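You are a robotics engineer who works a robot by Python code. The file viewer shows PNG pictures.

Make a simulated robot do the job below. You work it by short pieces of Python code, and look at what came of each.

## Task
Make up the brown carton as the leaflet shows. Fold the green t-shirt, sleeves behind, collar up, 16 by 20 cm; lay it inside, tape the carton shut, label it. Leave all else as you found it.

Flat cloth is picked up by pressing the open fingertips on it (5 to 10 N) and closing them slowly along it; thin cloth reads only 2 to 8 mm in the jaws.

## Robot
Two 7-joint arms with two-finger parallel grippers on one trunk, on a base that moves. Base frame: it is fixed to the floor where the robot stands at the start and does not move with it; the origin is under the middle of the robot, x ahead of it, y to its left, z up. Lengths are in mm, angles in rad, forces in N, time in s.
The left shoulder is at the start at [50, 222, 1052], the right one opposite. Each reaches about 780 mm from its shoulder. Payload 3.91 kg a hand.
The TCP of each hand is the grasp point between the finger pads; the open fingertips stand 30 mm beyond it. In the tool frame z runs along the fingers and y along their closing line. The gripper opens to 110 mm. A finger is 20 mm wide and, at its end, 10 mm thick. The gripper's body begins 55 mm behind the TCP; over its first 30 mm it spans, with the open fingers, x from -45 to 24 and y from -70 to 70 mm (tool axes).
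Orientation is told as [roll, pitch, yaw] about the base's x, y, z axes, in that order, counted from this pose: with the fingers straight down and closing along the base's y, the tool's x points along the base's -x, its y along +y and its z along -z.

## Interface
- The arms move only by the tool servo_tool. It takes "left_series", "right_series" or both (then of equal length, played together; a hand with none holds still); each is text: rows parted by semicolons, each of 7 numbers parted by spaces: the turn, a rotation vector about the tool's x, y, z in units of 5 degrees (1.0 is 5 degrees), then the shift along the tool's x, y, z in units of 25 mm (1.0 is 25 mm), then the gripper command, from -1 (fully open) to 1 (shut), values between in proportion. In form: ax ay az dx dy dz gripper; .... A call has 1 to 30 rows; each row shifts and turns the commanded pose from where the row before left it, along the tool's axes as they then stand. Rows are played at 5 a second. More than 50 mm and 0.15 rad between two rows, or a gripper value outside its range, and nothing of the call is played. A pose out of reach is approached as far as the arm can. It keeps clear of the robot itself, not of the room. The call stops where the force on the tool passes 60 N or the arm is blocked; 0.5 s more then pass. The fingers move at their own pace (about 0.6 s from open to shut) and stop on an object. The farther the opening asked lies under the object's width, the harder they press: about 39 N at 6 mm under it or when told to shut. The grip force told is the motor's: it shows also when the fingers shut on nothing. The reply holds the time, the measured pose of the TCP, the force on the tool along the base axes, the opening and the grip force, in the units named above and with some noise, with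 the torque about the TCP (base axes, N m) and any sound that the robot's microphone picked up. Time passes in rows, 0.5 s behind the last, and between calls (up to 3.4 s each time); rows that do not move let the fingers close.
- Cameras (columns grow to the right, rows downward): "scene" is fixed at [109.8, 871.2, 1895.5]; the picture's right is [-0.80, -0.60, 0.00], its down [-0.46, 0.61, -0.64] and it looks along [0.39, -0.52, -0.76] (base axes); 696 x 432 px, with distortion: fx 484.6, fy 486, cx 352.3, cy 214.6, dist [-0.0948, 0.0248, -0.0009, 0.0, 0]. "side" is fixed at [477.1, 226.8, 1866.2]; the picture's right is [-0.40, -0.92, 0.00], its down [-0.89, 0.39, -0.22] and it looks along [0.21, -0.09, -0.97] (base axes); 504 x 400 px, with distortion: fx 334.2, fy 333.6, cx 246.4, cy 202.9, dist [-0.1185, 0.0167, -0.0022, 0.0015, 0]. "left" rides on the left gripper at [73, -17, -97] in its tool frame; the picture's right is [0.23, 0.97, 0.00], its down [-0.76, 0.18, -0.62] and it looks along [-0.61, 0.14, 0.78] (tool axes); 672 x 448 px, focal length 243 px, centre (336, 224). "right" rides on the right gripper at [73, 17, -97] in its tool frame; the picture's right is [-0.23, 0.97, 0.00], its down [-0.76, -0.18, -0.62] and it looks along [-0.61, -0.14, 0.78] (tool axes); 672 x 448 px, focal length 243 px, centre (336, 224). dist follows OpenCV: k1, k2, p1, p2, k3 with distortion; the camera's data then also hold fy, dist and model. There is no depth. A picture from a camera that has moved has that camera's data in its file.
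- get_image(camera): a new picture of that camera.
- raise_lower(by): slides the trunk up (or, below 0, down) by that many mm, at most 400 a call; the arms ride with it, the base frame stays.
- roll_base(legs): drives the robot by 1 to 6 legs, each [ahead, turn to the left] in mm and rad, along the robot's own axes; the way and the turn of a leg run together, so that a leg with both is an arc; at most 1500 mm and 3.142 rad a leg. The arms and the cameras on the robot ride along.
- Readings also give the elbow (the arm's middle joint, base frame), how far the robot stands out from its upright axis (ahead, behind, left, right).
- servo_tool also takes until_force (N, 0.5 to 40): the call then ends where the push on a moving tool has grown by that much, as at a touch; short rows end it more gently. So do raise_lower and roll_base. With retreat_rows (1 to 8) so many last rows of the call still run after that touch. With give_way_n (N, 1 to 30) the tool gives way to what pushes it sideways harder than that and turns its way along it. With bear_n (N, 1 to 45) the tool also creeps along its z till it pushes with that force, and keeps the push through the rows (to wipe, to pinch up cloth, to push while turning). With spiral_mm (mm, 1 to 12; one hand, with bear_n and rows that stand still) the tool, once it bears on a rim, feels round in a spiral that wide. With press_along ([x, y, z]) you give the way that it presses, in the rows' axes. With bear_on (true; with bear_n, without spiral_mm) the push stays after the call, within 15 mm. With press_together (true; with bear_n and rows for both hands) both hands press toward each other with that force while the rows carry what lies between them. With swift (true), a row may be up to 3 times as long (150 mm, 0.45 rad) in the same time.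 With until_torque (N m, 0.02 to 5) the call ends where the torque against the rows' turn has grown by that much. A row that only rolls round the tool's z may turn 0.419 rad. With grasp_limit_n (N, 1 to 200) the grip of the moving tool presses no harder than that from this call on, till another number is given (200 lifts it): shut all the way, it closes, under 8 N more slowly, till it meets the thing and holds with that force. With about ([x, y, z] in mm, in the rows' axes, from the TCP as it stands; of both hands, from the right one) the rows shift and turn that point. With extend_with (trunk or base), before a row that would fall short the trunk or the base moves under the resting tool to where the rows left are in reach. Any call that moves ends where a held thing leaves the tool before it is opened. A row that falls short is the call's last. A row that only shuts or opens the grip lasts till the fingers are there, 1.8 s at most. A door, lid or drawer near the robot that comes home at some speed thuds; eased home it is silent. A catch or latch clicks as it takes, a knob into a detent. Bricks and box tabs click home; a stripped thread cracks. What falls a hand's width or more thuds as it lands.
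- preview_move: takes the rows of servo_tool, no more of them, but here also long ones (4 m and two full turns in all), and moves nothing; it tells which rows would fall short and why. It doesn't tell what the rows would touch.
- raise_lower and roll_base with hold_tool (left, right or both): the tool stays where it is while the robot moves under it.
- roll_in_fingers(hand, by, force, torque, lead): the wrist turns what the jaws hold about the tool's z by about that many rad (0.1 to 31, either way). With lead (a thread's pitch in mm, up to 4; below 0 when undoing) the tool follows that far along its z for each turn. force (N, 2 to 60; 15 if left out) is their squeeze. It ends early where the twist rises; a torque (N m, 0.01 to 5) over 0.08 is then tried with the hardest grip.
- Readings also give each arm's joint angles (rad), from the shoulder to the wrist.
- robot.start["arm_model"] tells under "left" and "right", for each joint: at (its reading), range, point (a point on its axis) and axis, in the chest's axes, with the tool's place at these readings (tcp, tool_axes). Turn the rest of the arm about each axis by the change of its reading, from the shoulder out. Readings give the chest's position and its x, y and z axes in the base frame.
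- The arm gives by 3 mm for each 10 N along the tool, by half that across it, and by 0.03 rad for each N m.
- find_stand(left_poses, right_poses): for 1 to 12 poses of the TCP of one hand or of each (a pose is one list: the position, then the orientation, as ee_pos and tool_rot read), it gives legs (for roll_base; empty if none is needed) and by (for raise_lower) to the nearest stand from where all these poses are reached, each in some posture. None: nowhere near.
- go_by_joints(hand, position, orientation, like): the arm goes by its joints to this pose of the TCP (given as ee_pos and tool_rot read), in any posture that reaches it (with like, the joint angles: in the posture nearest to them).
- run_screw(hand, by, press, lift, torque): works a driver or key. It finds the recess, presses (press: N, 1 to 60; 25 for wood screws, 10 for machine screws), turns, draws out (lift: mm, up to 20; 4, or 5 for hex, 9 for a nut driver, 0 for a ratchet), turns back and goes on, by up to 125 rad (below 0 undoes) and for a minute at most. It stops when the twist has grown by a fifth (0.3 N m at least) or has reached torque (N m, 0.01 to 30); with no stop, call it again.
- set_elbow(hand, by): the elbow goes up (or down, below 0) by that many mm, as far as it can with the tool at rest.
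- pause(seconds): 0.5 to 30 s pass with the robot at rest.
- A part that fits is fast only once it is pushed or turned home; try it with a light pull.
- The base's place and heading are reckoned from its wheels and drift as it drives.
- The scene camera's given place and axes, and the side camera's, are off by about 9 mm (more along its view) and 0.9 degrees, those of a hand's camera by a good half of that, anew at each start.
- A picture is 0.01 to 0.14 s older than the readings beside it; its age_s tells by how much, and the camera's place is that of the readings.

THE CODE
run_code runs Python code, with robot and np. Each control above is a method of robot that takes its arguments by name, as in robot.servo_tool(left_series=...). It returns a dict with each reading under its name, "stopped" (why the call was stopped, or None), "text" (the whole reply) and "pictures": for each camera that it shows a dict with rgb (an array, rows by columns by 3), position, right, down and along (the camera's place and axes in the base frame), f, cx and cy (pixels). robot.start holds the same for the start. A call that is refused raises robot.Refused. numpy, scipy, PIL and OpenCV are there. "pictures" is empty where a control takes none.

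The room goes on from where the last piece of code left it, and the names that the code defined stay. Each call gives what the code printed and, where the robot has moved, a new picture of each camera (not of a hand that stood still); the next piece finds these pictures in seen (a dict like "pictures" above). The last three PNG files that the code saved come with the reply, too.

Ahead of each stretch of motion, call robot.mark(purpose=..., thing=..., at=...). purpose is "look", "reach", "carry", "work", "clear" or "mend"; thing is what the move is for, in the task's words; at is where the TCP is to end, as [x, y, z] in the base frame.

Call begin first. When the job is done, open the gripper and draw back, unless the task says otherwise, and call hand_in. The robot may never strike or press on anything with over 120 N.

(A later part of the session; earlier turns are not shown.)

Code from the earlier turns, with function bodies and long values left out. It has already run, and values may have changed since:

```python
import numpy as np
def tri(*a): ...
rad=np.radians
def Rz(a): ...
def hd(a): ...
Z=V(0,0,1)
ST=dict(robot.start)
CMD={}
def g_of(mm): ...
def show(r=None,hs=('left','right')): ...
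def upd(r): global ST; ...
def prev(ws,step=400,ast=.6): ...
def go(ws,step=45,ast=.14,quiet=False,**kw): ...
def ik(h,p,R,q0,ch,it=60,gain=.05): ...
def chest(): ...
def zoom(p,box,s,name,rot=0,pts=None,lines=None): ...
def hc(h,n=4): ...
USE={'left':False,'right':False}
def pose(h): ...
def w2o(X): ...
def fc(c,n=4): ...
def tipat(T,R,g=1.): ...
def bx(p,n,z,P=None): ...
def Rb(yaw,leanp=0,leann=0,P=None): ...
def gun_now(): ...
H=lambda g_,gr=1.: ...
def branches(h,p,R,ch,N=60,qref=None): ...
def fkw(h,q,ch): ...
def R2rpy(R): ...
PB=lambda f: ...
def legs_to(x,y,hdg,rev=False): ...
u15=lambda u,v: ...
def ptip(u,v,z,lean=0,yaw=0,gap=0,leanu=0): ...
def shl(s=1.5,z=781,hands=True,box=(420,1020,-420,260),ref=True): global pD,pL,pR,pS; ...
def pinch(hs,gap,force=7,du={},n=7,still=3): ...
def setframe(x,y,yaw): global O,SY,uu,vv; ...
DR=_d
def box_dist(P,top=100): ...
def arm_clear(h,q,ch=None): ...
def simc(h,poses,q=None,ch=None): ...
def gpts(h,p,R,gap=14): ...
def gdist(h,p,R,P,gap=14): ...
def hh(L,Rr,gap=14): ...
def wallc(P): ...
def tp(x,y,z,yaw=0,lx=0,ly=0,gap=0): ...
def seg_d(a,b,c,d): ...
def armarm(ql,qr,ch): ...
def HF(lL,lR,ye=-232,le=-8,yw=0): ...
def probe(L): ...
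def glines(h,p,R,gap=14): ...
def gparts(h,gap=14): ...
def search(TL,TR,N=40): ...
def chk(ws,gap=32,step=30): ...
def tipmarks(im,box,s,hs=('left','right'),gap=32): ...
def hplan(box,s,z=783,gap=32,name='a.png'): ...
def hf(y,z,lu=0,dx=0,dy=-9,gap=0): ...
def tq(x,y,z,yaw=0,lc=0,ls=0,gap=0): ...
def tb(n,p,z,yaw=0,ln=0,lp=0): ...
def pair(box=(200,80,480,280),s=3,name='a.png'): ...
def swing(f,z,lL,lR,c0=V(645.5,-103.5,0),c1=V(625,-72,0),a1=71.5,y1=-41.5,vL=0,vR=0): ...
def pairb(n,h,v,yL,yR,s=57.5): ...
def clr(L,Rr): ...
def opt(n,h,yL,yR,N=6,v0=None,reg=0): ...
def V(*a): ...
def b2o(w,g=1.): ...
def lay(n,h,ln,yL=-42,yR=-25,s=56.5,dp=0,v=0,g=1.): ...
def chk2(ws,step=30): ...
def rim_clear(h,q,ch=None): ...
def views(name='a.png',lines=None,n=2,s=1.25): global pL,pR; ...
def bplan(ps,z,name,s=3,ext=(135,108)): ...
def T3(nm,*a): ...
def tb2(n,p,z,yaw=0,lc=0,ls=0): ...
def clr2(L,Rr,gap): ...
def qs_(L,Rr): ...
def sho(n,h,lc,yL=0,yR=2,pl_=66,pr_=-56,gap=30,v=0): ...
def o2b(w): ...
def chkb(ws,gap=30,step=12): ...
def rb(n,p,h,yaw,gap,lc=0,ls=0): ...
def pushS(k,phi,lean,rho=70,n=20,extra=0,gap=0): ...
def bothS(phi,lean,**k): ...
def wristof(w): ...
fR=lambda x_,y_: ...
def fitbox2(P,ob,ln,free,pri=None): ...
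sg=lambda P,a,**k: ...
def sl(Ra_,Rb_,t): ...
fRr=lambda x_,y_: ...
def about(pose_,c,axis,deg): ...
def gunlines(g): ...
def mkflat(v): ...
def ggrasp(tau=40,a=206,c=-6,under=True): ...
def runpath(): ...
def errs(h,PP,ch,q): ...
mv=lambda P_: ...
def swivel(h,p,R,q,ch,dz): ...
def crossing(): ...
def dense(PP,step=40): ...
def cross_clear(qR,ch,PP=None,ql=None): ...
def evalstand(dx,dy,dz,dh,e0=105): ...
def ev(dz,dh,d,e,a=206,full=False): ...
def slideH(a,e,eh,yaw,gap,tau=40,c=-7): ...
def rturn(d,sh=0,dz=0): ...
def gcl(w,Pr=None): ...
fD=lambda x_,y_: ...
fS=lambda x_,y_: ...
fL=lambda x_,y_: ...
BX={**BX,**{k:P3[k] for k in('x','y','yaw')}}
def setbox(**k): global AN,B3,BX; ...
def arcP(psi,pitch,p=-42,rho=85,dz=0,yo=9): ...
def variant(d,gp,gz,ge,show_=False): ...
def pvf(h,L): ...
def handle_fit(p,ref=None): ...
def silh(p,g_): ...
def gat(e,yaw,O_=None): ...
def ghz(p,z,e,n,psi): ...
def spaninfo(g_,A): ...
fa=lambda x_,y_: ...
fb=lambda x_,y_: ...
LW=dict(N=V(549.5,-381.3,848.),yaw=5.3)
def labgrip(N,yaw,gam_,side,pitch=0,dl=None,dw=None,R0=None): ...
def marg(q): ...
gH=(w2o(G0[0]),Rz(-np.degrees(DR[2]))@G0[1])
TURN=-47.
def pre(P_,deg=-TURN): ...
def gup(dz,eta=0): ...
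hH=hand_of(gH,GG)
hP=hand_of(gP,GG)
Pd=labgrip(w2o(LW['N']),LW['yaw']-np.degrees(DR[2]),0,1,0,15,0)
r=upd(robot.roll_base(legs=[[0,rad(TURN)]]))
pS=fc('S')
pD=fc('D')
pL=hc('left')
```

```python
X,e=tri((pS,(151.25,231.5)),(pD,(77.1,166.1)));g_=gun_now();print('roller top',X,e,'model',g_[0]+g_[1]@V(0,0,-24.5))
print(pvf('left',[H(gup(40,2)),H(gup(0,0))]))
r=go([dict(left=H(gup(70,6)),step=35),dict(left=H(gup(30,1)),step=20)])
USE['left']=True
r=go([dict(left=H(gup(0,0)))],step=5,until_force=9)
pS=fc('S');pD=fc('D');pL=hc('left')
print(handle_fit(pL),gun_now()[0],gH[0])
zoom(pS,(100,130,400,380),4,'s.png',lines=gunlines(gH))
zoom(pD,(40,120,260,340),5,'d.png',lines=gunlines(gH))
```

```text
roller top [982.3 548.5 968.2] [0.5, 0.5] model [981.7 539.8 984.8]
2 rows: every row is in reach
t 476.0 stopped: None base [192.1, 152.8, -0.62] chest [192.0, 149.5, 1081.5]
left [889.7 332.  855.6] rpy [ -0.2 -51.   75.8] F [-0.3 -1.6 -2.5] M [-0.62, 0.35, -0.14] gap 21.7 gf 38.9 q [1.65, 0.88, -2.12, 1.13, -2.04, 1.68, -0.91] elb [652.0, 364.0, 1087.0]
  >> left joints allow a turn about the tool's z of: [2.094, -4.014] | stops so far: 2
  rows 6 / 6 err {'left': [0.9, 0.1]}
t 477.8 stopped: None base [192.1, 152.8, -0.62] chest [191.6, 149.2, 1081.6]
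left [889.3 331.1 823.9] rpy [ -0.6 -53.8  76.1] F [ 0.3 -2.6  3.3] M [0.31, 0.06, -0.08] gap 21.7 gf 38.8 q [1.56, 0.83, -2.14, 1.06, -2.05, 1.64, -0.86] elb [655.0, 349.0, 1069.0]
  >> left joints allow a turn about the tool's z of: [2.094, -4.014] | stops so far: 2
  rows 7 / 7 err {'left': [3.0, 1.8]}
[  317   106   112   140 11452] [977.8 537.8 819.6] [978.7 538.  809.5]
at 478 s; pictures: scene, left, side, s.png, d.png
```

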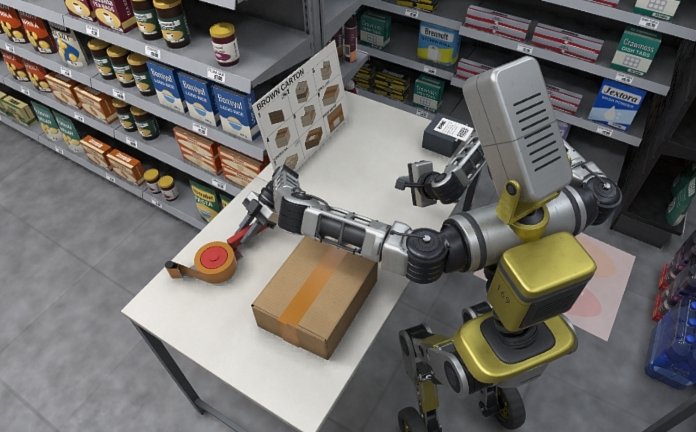

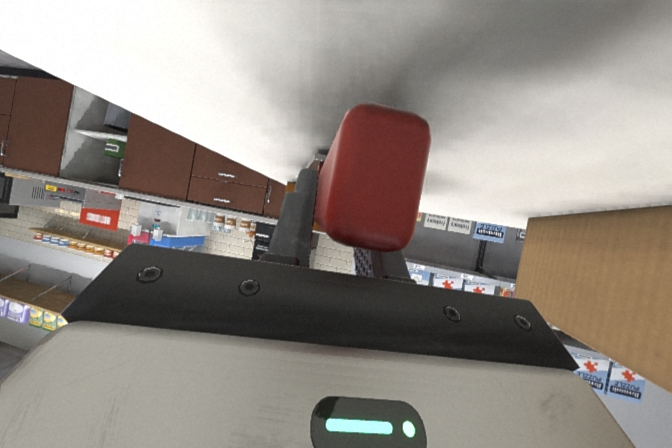

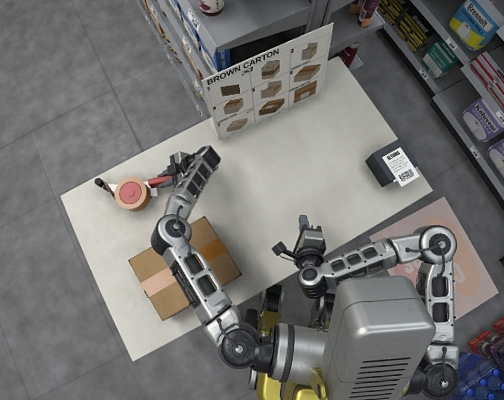

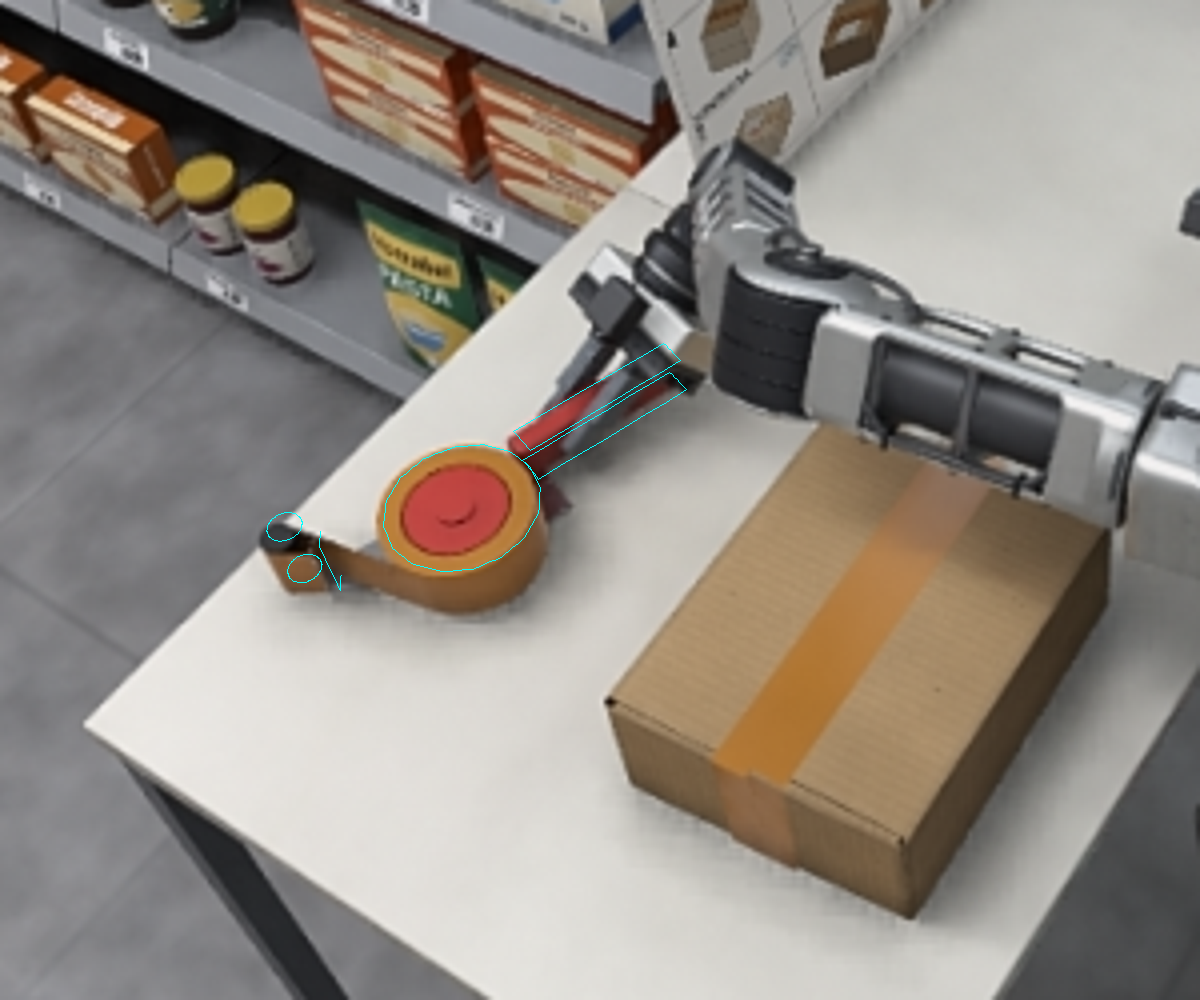

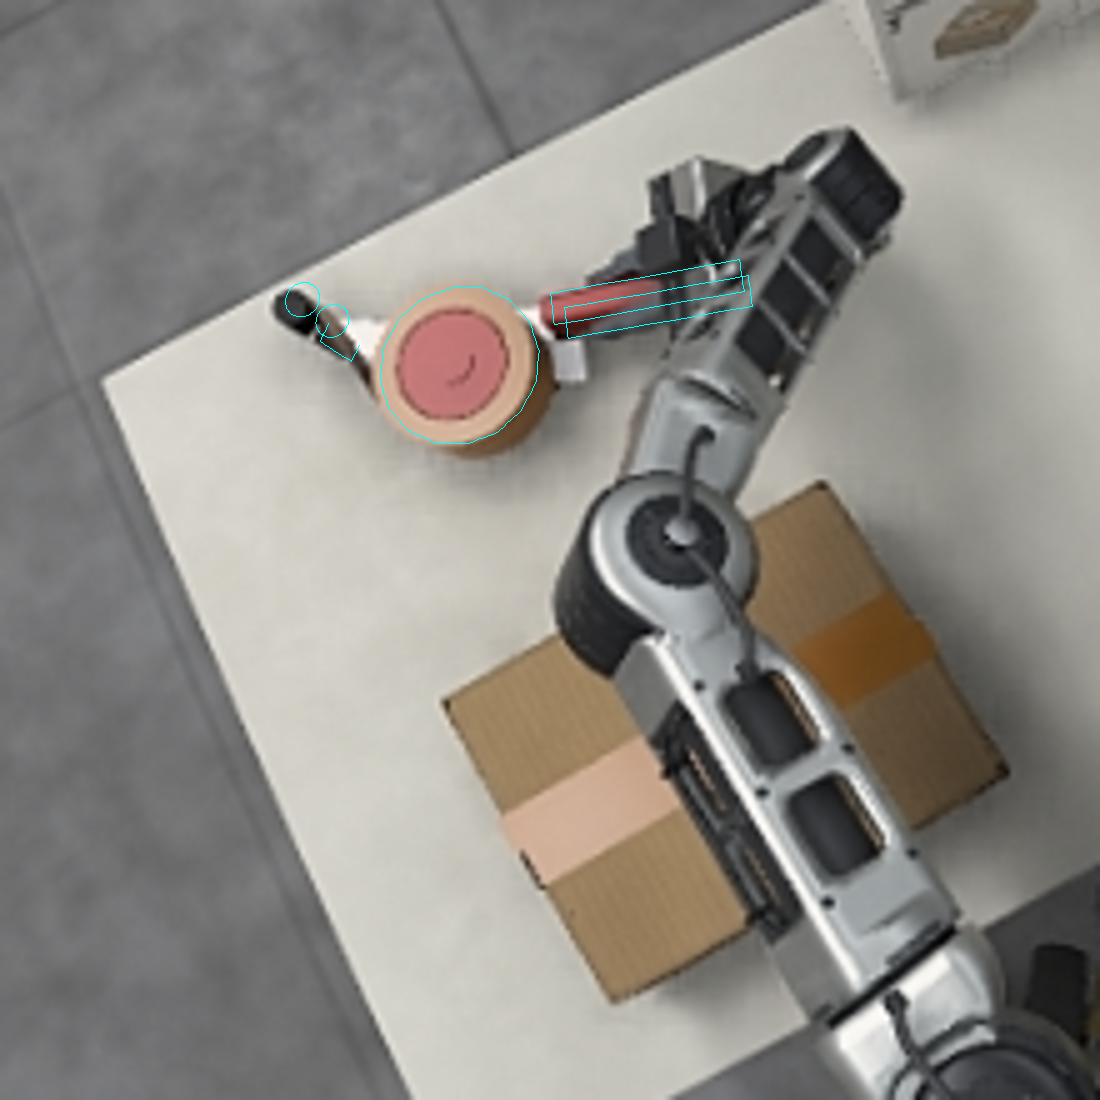

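```python
robot.mark(purpose='clear',thing='tape gun',at=[875,325,900])
g56=g_of(58);p0,R0l=CMD['left'][:2]
r=go([dict(left=(p0+1.5*Z,R0l,g56),n=3),dict(left=(p0+V(-2,-6,35),R0l,g56),step=18),dict(left=(p0+V(-15,-8,80),R0l,g56),step=30)])
pS=fc('S');pD=fc('D');pL=hc('left')
zoom(pD,(40,120,260,340),4,'d.png',lines=gunlines(gH))
ch=chest();cb=V(192,149.4,0);qL=np.array(ST['left_joint angles']);qR=np.array(ST['right_joint angles'])
chB=(ch[0],ch[1],ch[2],10.)
for yw in(-90,-45,0,45,90,135,180):
    Pp=tipat(bx(48,-51,4),Rb(BX['yaw']+yw,22,-8))
    S=[(q,el) for q,el in branches('left',*Pp[:2],chB,16,qL) if el[2]>960]
    S.sort(key=lambda s:np.abs(s[0]-qL).max())
    print(yw,[(np.round(q,1).tolist(),el.round().tolist(),round(float(marg(q)),2)) for q,el in S[:2]])
print(np.round(qL,2).tolist())
```

```text
t 481.4 stopped: None base [192.1, 152.8, -0.62] chest [191.6, 149.3, 1081.5]
left [874.2 323.9 901.5] rpy [  0.  -51.9  75.6] F [-0.3  0.   1.9] M [-0.3, 0.34, -0.35] gap 57.8 gf 0.0 q [1.76, 0.93, -2.11, 1.26, -2.05, 1.81, -0.91] elb [648.0, 378.0, 1107.0]
  >> left joints allow a turn about the tool's z of: [2.094, -4.014] | stops so far: 2
  rows 7 / 7 err {'left': [1.1, 0.1]}
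-90 [([-0.5, 2.5, 0.2, 2.1, -0.6, 0.5, 1.8], [294.0, 583.0, 1277.0], 0.11), ([1.6, 1.3, -1.6, 2.1, -1.4, 1.2, 2.4], [261.0, 669.0, 1083.0], 0.38)]
-45 [([0.9, 1.1, -0.7, 2.1, 1.6, -1.5, 0.1], [268.0, 657.0, 1004.0], 0.38), ([-0.5, 2.3, 0.3, 2.1, -0.8, 0.6, 2.8], [283.0, 609.0, 1250.0], 0.21)]
0 [([1.6, 1.3, -1.6, 2.1, -1.4, 1.2, -2.3], [261.0, 669.0, 1087.0], 0.38), ([-0.7, 2.1, 0.6, 2.1, -1.1, 0.8, -2.5], [268.0, 648.0, 1186.0], 0.38)]
45 [([1.6, 1.3, -1.6, 2.1, -1.4, 1.2, -1.5], [261.0, 669.0, 1085.0], 0.38), ([-0.6, 2.1, 0.4, 2.1, -1.0, 0.8, -1.7], [272.0, 638.0, 1207.0], 0.38)]
90 [([1.6, 1.3, -1.6, 2.1, -1.4, 1.2, -0.8], [261.0, 669.0, 1082.0], 0.38), ([-0.5, 2.4, 0.2, 2.1, -0.6, 0.5, -1.3], [293.0, 587.0, 1273.0], 0.13)]
135 [([1.5, 1.3, -1.5, 2.1, -1.4, 1.2, 0.0], [261.0, 669.0, 1080.0], 0.38), ([1.0, 1.2, -0.9, 2.1, -1.5, 1.4, 0.1], [265.0, 662.0, 1023.0], 0.38)]
180 [([1.5, 1.3, -1.5, 2.1, -1.4, 1.2, 0.8], [261.0, 669.0, 1079.0], 0.38), ([1.0, 1.2, -0.8, 2.1, -1.5, 1.4, 0.8], [266.0, 661.0, 1018.0], 0.38)]
[1.76, 0.93, -2.11, 1.26, -2.05, 1.81, -0.91]
at 481 s; pictures: scene, left, side, d.png
```

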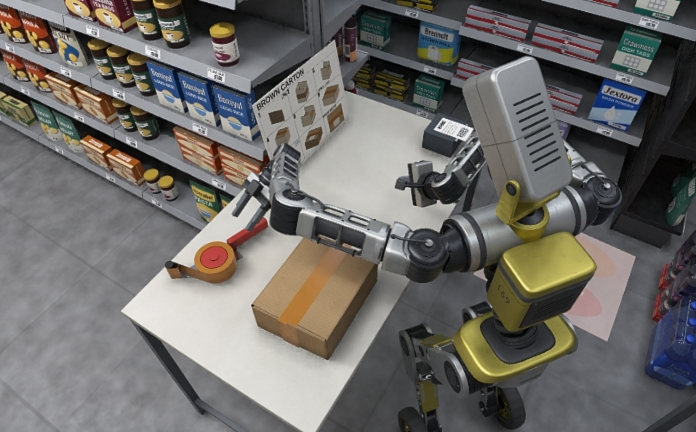

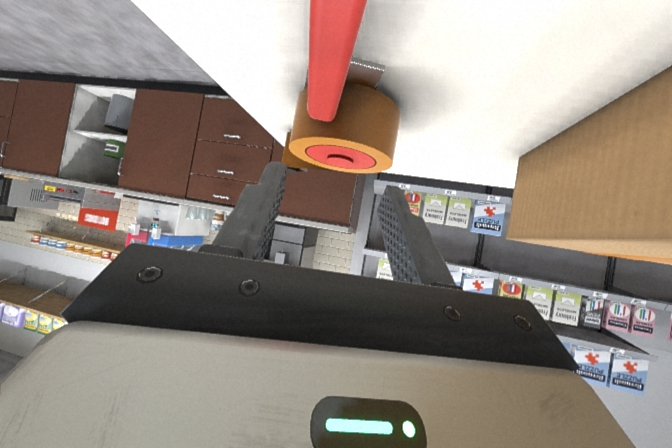

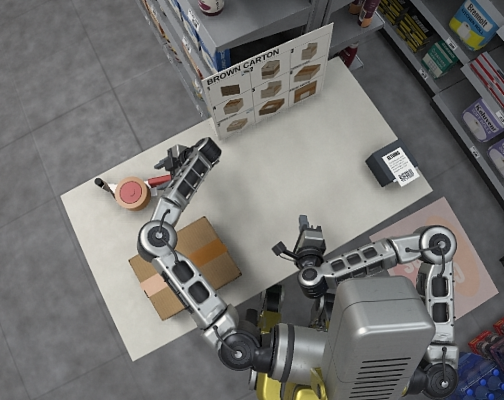

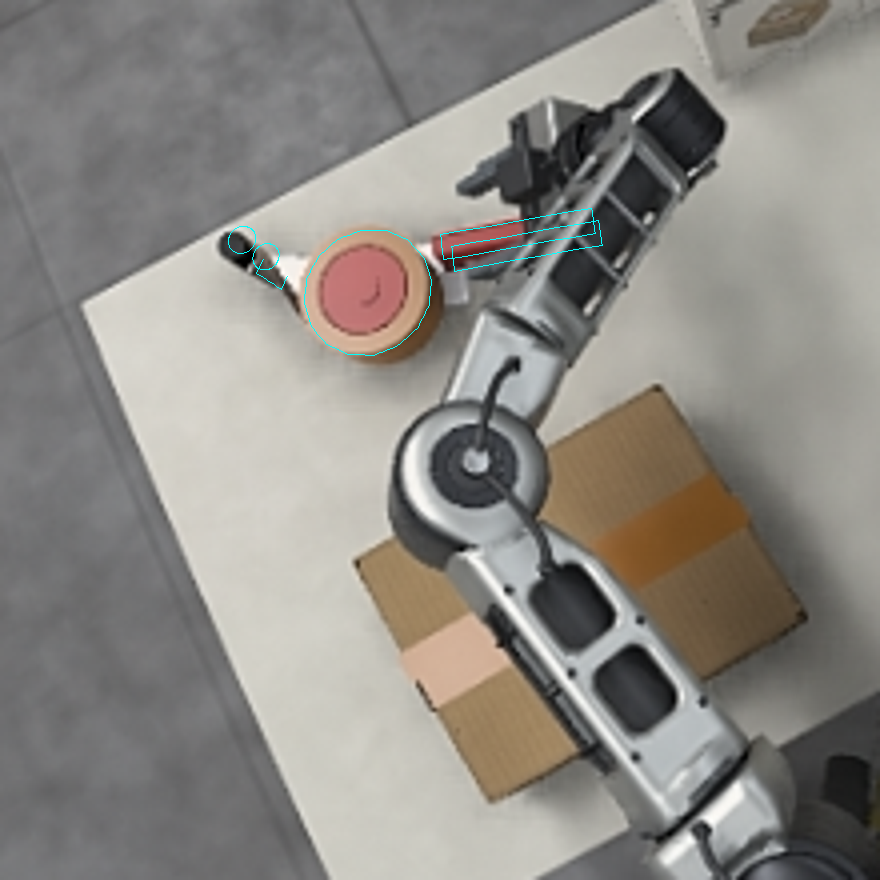

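```python
BACK=10.-ch[3];print('turn back',BACK)
Lsb=pre(tipat(bx(85,-51,100),Rb(BX['yaw']+90,22,-8))[:2],-BACK);print(Lsb[0])
Pd=labgrip(w2o(LW['N']),LW['yaw']-np.degrees(DR[2]),0,1,0,15,0)
Ppre=(Pd[0]-95*Pd[1][:,2]+45*Z,Pd[1])
qT,e,ea,el=ik('right',*Ppre,[1.3,1.2,-1.9,1.6,-2.05,-.7,-1.25],ch,60,0.);print(np.round(qT,2),e,ea,el)
ws=[]
for t in np.linspace(0,1,9)[1:]:
    q=qR+(qT-qR)*t;p,R,P=fkw('right',q,ch);G=gpts('right',p,R,30)
    Lp=(pose('left')[0]+(Lsb[0]-pose('left')[0])*t+45*np.sin(np.pi*t)*Z,sl(pose('left')[1],Lsb[1],t))
    ws.append(dict(right=(p,R,g_of(30*t)),left=(*Lp,g_of(58-22*t))))
    print(p.round(),R[:,2].round(2),'zmin',G[:,2].min().round(),'elb',P[3].round(),'| L',Lp[0].round(),'box',round(box_dist(gpts('left',*Lp,50),5)))
ws[-1]['right']=(*Ppre,g_of(30))
chk2(ws)
_=prev(ws)
```

```text
turn back 45.52338329811104
[ 654.6  136.1 1008.4]
[ 1.4  1.3 -1.9  1.7 -2.2 -0.6 -1.2] 2.21980646867526e-13 7.558249216374107e-14 [  14.5 -344.  1053.4]
[577. -13. 929.] [ 0.7 -0.2 -0.7] zmin 890.0 elb [ 342. -237. 1107.] | L [847. 300. 932.] box 98
[593. -51. 903.] [ 0.7 -0.1 -0.7] zmin 863.0 elb [ 309. -277. 1093.] | L [820. 277. 960.] box 92
[601. -96. 884.] [ 0.7  0.1 -0.7] zmin 844.0 elb [ 268. -309. 1079.] | L [792. 253. 983.] box 82
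[ 598. -147.  872.] [ 0.8  0.2 -0.6] zmin 832.0 elb [ 222. -334. 1067.] | L [ 765.  230. 1000.] box 85
[ 583. -205.  868.] [ 0.8  0.2 -0.5] zmin 829.0 elb [ 172. -350. 1057.] | L [ 737.  206. 1010.] box 97
[ 553. -269.  870.] [ 0.9  0.2 -0.4] zmin 834.0 elb [ 119. -357. 1051.] | L [ 710.  183. 1013.] box 107
[ 504. -334.  878.] [ 1.   0.2 -0.2] zmin 831.0 elb [  66. -355. 1050.] | L [ 682.  160. 1012.] box 118
[ 435. -394.  893.] [ 1.   0.1 -0. ] zmin 838.0 elb [  15. -344. 1053.] | L [ 655.  136. 1008.] box 131
err 0.0 arms (352, 209) box 62 182 [ 1.9  1.  -2.   1.4 -2.   1.9 -0.9] [ 1.7  0.1 -1.7  2.  -2.4  1.5  0.3]
err 0.0 arms (371, 222) box 66 238 [ 1.9  1.1 -2.   1.6 -1.8  1.9 -0.9] [ 1.6  0.3 -1.7  1.9 -2.3  1.2  0.1]
err 0.0 arms (419, 233) box 68 304 [ 2.   1.1 -1.9  1.7 -1.7  1.9 -0.9] [ 1.6  0.4 -1.8  1.9 -2.3  0.9 -0.1]
err 0.0 arms (484, 273) box 69 375 [ 2.   1.2 -1.8  1.7 -1.6  1.9 -0.9] [ 1.5  0.6 -1.8  1.9 -2.3  0.6 -0.3]
err 0.0 arms (554, 335) box 69 447 [ 2.   1.2 -1.7  1.8 -1.4  1.8 -0.9] [ 1.5  0.8 -1.9  1.8 -2.3  0.3 -0.5]
err 0.0 arms (625, 406) box 67 454 [ 2.   1.2 -1.7  1.9 -1.3  1.7 -0.8] [ 1.4  1.  -1.9  1.8 -2.4 -0.  -0.6]
err 0.0 arms (691, 478) box 64 454 [ 2.   1.3 -1.7  1.9 -1.2  1.6 -0.8] [ 1.2  1.1 -1.7  1.7 -2.5 -0.3 -0.8]
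err 0.0 arms (748, 532) box 61 454 [ 2.   1.3 -1.7  2.  -1.1  1.4 -0.9] [ 1.   1.3 -1.5  1.7 -2.4 -0.6 -1.1]
8 rows: every row is in reach
at 481 s; pictures: scene, side
```

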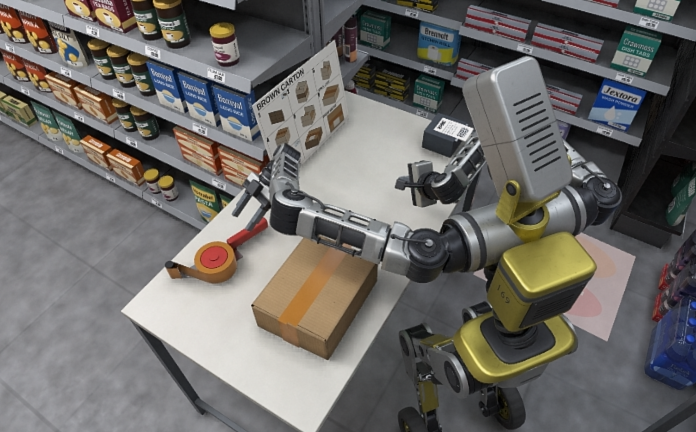

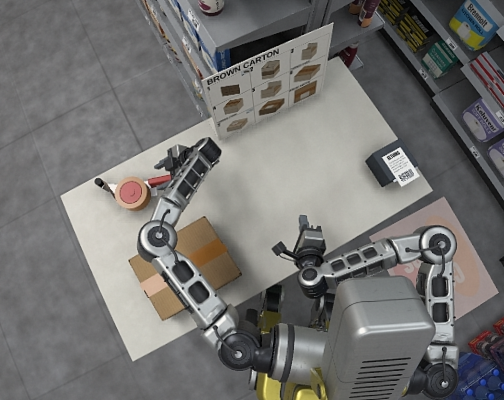

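```python
ws=[];pr0=pose('right')[0];LsbP=Lsb
for t in np.linspace(0,1,15)[1:]:
    q=qR+(qT-qR)*t;p,R,P=fkw('right',q,ch)
    p=.25*p+.75*(pr0+(Ppre[0]-pr0)*t)+12*np.sin(np.pi*t)*Z
    Lp=(pose('left')[0]+(Lsb[0]-pose('left')[0])*t+45*np.sin(np.pi*t)*Z,sl(pose('left')[1],Lsb[1],t))
    ws.append(dict(right=(p,R,g_of(30*t)),left=(*Lp,g_of(58-22*t))))
ws[-1]['right']=(*Ppre,g_of(30))
Dc=w2o(V(620,-360,813));Dq=Rz(4.5)
def dispd(P):
    d=np.abs((P-Dc)@Dq)-V(78,75,36);return (np.linalg.norm(np.maximum(d,0),axis=1)+np.minimum(d.max(1),0)).min()
print([round(dispd(gpts('right',*w['right'][:2],30))) for w in ws])
chk2(ws[1::2]);_=prev(ws)
pD=fc('D');pS=fc('S')
el=V(15,-344,1053);col=[el,el*V(1,1,0)]
box_=[Dc+Dq@V(a*78,b*75,36) for a,b in((1,1),(1,-1),(-1,-1),(-1,1),(1,1))]
zoom(pD,(300,100,504,400),4,'d.png',lines=[col,box_]);zoom(pS,(400,40,696,340),3.5,'s.png',lines=[col,box_])
```

```text
[281, 255, 229, 204, 179, 153, 127, 100, 71, 47, 38, 48, 61, 77]
err 0.0 arms (383, 240) box 63 220 [ 1.9  1.  -2.   1.5 -1.9  1.9 -0.9] [ 1.7  0.2 -1.7  2.1 -2.3  1.5  0.3]
err 0.0 arms (423, 275) box 67 301 [ 2.   1.1 -1.9  1.6 -1.8  1.9 -0.9] [ 1.7  0.5 -1.7  2.2 -2.2  1.2 -0. ]
err 0.0 arms (486, 316) box 69 383 [ 2.   1.1 -1.8  1.7 -1.6  1.9 -0.9] [ 1.6  0.8 -1.7  2.2 -2.2  0.8 -0.3]
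err 0.0 arms (559, 365) box 69 454 [ 2.   1.2 -1.8  1.8 -1.5  1.9 -0.9] [ 1.6  1.  -1.8  2.1 -2.   0.5 -0.7]
err 0.0 arms (632, 426) box 68 454 [ 2.   1.2 -1.7  1.8 -1.4  1.8 -0.8] [ 1.6  1.2 -1.9  2.  -1.3  0.1 -1.6]
err 0.0 arms (699, 489) box 65 454 [ 2.   1.3 -1.7  1.9 -1.2  1.6 -0.8] [ 0.6  1.2 -0.9  1.9 -0.6  0.3 -2.8]
err 0.6 arms (748, 532) box 61 454 [ 2.   1.3 -1.7  2.  -1.1  1.4 -0.9] [ 0.1  0.8 -0.1  1.7 -0.9  0.6 -3. ]
14 rows: every row is in reach
at 481 s; pictures: scene, side, d.png, s.png
```

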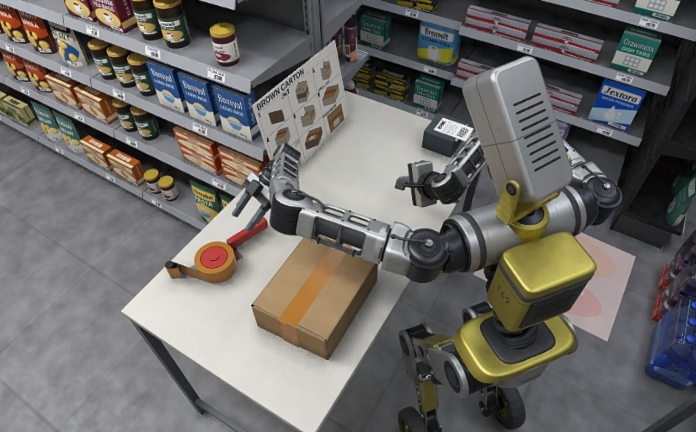

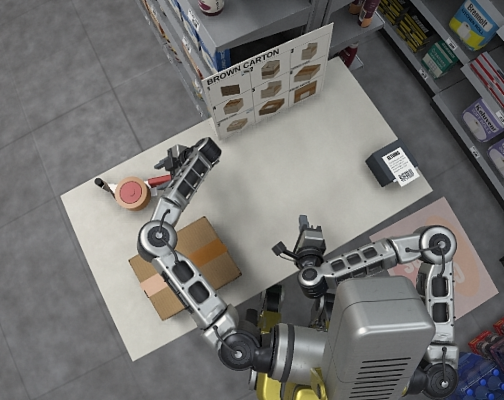

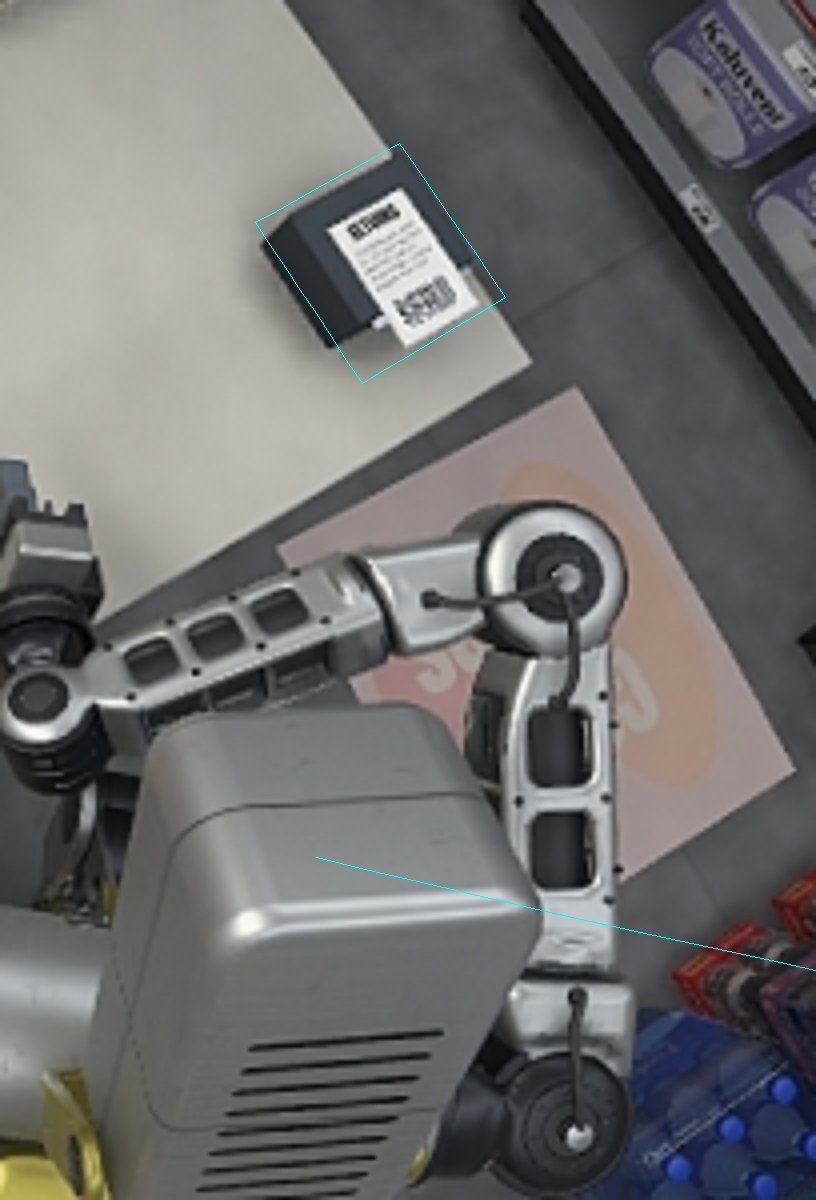

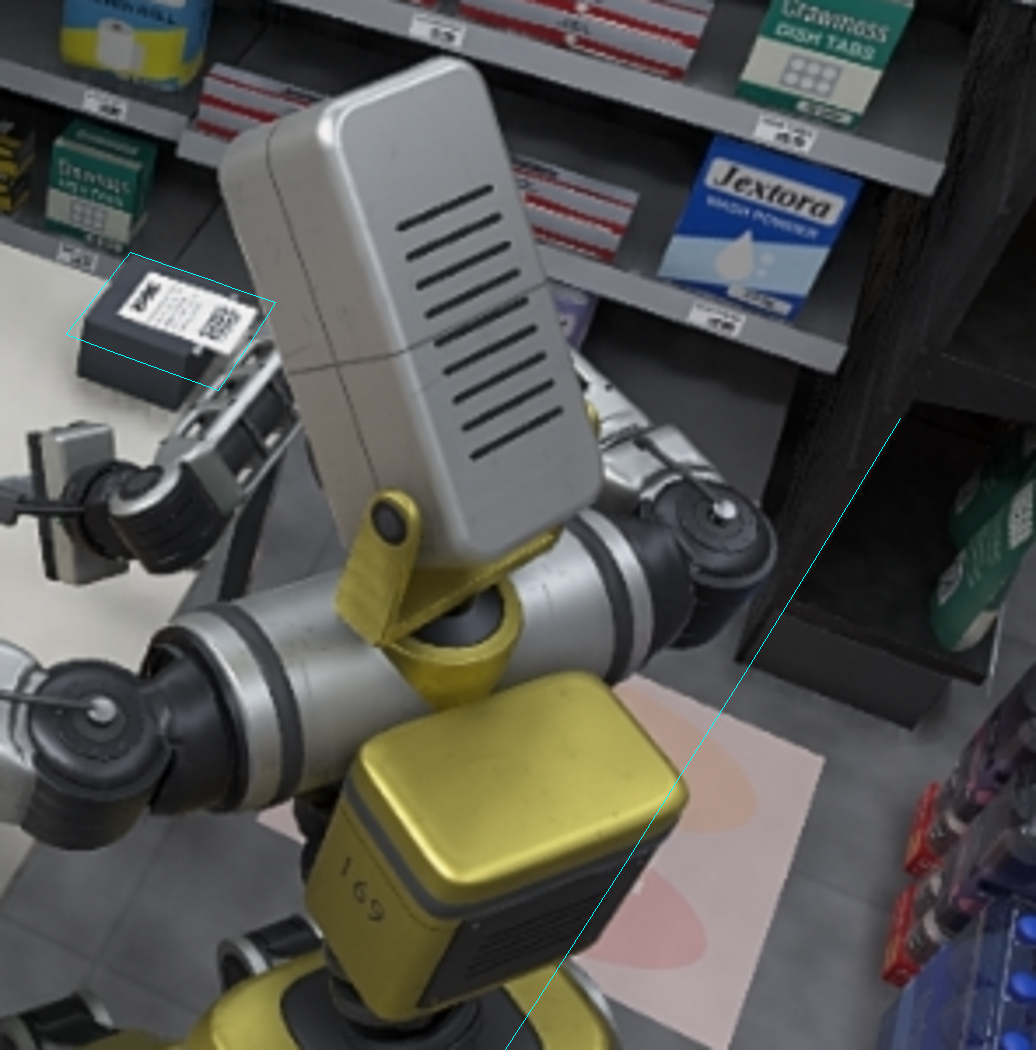

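```python
for back,up,pit in((95,45,0),(100,80,0),(110,100,0),(100,100,8),(90,110,15)):
    P_=labgrip(w2o(LW['N']),LW['yaw']-np.degrees(DR[2]),0,1,pit,15,0)
    Pp=(Pd[0]-back*Pd[1][:,2]+up*Z,P_[1])
    q1,e,ea,el=ik('right',*Pp,[1.4,1.3,-1.9,1.7,-2.2,-.6,-1.2],ch,60,0.)
    o=[];zm=[]
    for t in np.linspace(0,1,21):
        p,R,P=fkw('right',qR+(q1-qR)*t,ch);G=gpts('right',p,R,30);o.append(dispd(G));zm.append(G[:,2].min())
    print(back,up,pit,np.round(q1,2).tolist(),el.round(),'disp',round(min(o)),'zmin',round(min(zm)))
```

```text
95 45 0 [1.34, 1.31, -1.94, 1.68, -2.18, -0.63, -1.19] [  14. -344. 1053.] disp -5 zmin 830
100 80 0 [1.43, 1.38, -1.94, 1.76, -2.25, -0.55, -1.09] [  -4. -338. 1064.] disp 20 zmin 854
110 100 0 [1.5, 1.43, -1.94, 1.8, -2.33, -0.52, -0.99] [ -19. -332. 1070.] disp 34 zmin 869
100 100 8 [1.65, 1.43, -2.02, 1.82, -2.59, -0.35, -0.71] [ -16. -334. 1078.] disp 50 zmin 894
90 110 15 [2.08, 1.36, -2.41, 1.84, -2.84, -0.27, -0.37] [  -5. -338. 1105.] disp 85 zmin 918
at 481 s; pictures: none, as the robot has not moved
```

```python
P_=labgrip(w2o(LW['N']),LW['yaw']-np.degrees(DR[2]),0,1,6,15,0)
Pp=(Pd[0]-100*Pd[1][:,2]+105*Z,P_[1])
q1,e,ea,el=ik('right',*Pp,[1.5,1.4,-1.95,1.8,-2.4,-.45,-.9],ch,60,0.);print(np.round(q1,2).tolist())
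robot.mark(purpose='reach',thing='label',at=Pd[0].round().tolist())
r=upd(robot.go_by_joints(hand='right',position=Pp[0].tolist(),orientation=R2rpy(Pp[1]),like=q1.tolist()));USE['right']=False;show(r)
pR=hc('right',5);pD=fc('D');pS=fc('S');pR1=pR
def labrect(N,yaw,L_=118,W_=78): l=hd(yaw);w=hd(yaw+90);return [N+a*l+b*w for a,b in((0,W_/2),(0,-W_/2),(L_,-W_/2),(L_,W_/2),(0,W_/2))]
LN=w2o(LW['N']);LY=LW['yaw']-np.degrees(DR[2])
zoom(pR,(0,0,672,448),2,'a.png',lines=[labrect(LN,LY)])
```

```text
[1.6, 1.43, -1.97, 1.82, -2.54, -0.38, -0.76]
t 484.8 stopped: None base [192.1, 152.8, -0.62] chest [191.6, 149.3, 1081.5]
left [874.2 323.8 901.6] rpy [  0.  -51.9  75.6] F [0.  0.4 2.3] M [-0.36, 0.38, -0.32] gap 57.8 gf 0.1 q [1.76, 0.93, -2.11, 1.26, -2.05, 1.81, -0.91] elb [648.0, 378.0, 1107.0]
right [ 429.4 -394.4  952.9] rpy [ 83.9  -0.1 -85.4] F [-1.3 -0.7 -2.5] M [-0.25, -0.35, 0.14] gap 0.0 gf 30.1 q [1.48, 1.45, -1.84, 1.83, -2.6, -0.37, -0.72] elb [-19.0, -332.0, 1071.0]
  >> stops so far: 2
at 485 s; pictures: scene, right, side, a.png
```

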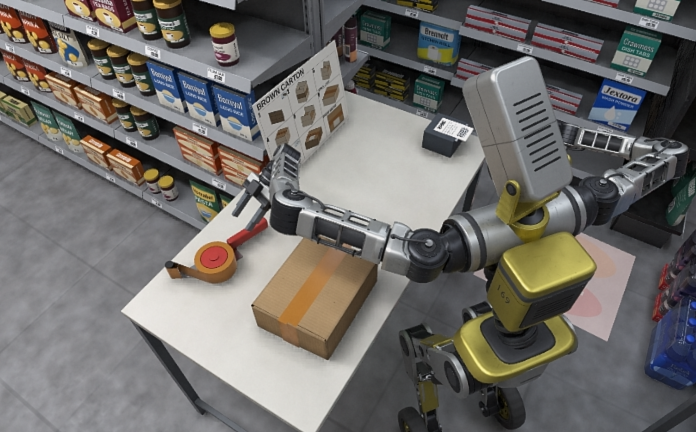

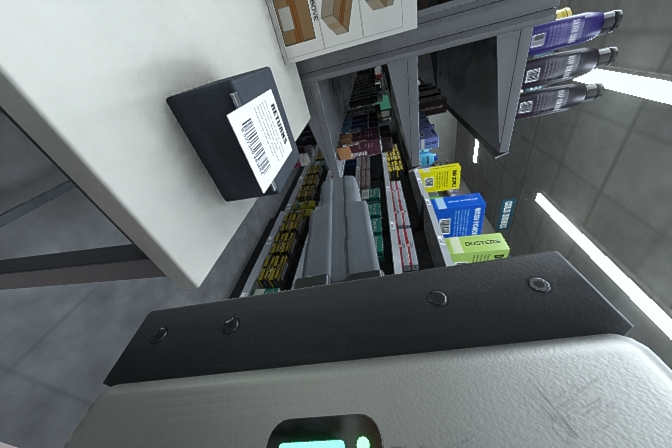

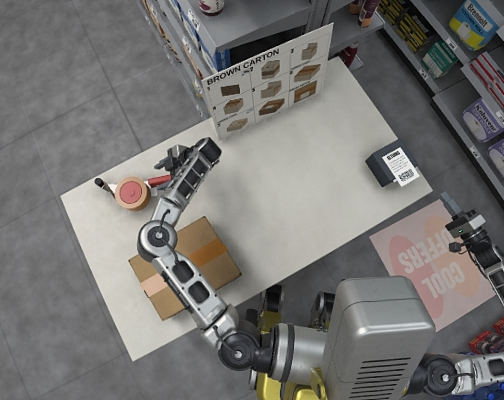

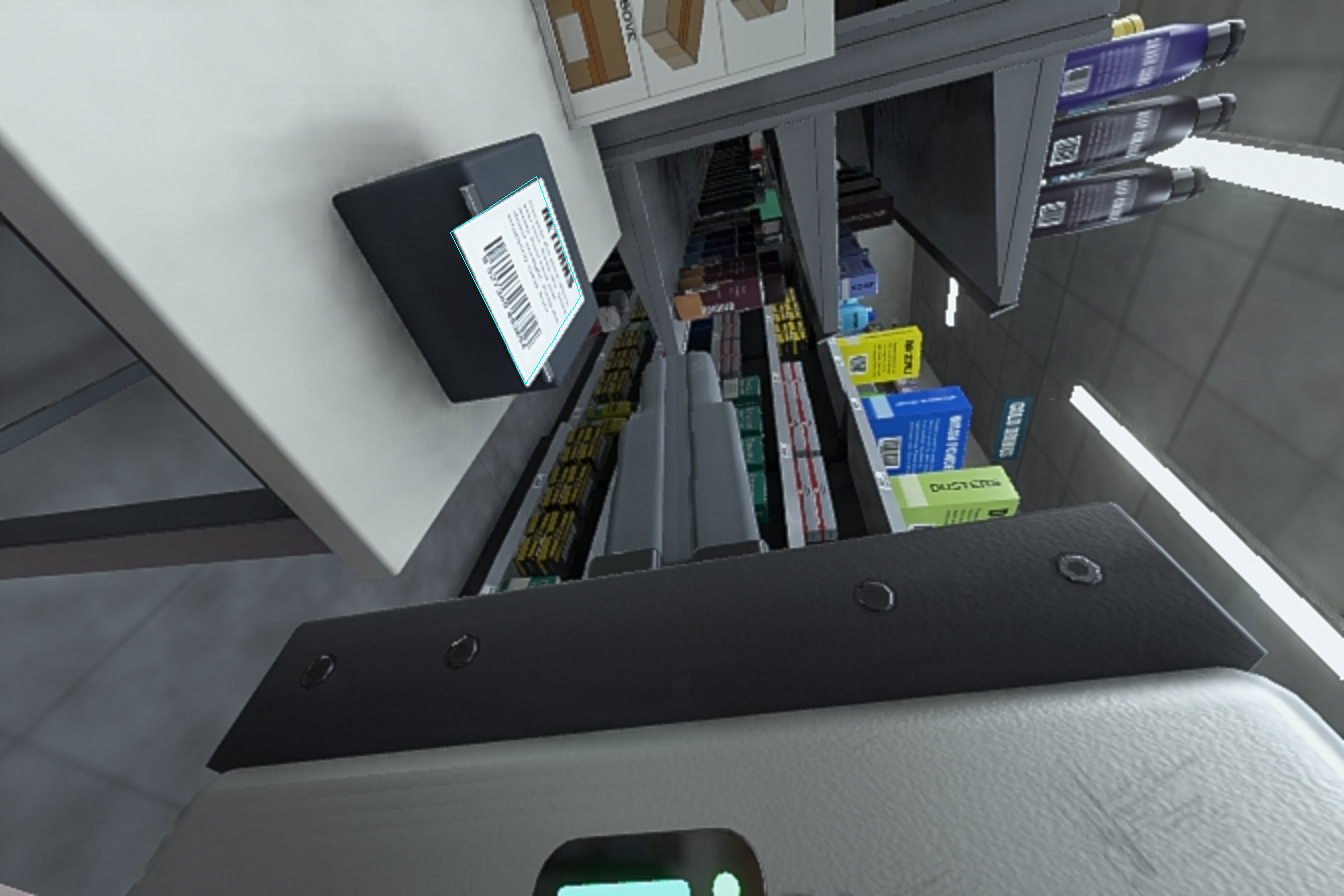

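```python
USE['left']=False
P1=(Pd[0]-48*Pd[1][:,2]+0*Z,Pd[1]);pr0,Rr0=pose('right');pl0,Rl0=pose('left')
ws=[]
for t in np.linspace(0,1,13)[1:]:
    s=t*t*(3-2*t)*.5+.5*t
    Lp=(pl0+(Lsb[0]-pl0)*s+45*np.sin(np.pi*s)*Z,sl(Rl0,Lsb[1],s))
    d=P1[0]-pr0;p=pr0+V(d[0]*s**1.5,d[1]*s**1.5,d[2]*(1-(1-s)**1.5))
    ws.append(dict(right=(p,sl(Rr0,P1[1],s),g_of(28*min(1,2*t))),left=(*Lp,g_of(58-22*t))))
chk2(ws[2::3])
r=go(ws)
pR=hc('right',6);pD=fc('D');pR2=pR
zoom(pR,(220,60,460,300),5,'a.png',lines=[labrect(LN,LY)])
zoom(pR1,(150,50,330,230),6,'b.png')
```

```text
err 0.0 arms (759, 618) box 65 454 [ 1.9  1.1 -2.   1.5 -1.9  1.9 -0.9] [ 1.4  1.4 -1.8  1.8 -2.4 -0.4 -0.9]
err 0.0 arms (766, 575) box 69 454 [ 2.   1.2 -1.8  1.7 -1.6  1.9 -0.9] [ 1.2  1.3 -1.8  1.7 -2.3 -0.5 -1.1]
err 0.0 arms (768, 557) box 66 454 [ 2.   1.2 -1.7  1.9 -1.3  1.7 -0.8] [ 1.1  1.2 -1.8  1.6 -2.2 -0.6 -1.2]
err 0.0 arms (734, 514) box 61 454 [ 2.   1.3 -1.6  2.  -1.1  1.4 -0.9] [ 1.1  1.1 -1.7  1.5 -2.2 -0.6 -1.2]
t 487.9 stopped: None base [192.1, 152.8, -0.62] chest [191.6, 149.3, 1081.7]
left [ 655.6  135.1 1008.6] rpy [-8.1 21.9 51.6] F [ 2.6  0.  -0.2] M [-0.01, 0.38, 0.02] gap 35.7 gf 0.1 q [1.92, 1.29, -1.61, 2.01, -1.16, 1.44, -0.84] elb [600.0, 476.0, 1115.0]
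right [ 482.4 -389.3  848.4] rpy [ 90.2   0.3 -85.8] F [ 0.2 -0.6 -1.8] M [-0.28, -0.16, 0.35] gap 28.9 gf 0.0 q [1.16, 1.11, -1.81, 1.5, -2.11, -0.65, -1.27] elb [65.0, -350.0, 1017.0]
  >> left joints allow a turn about the tool's z of: [2.094, -3.84] | right joints allow a turn about the tool's z of: [4.363, -2.094] | stops so far: 2
  rows 14 / 14 err {'left': [1.5, 0.3], 'right': [1.0, 0.5]}
at 488 s; pictures: scene, right, left, side, a.png, b.png
```

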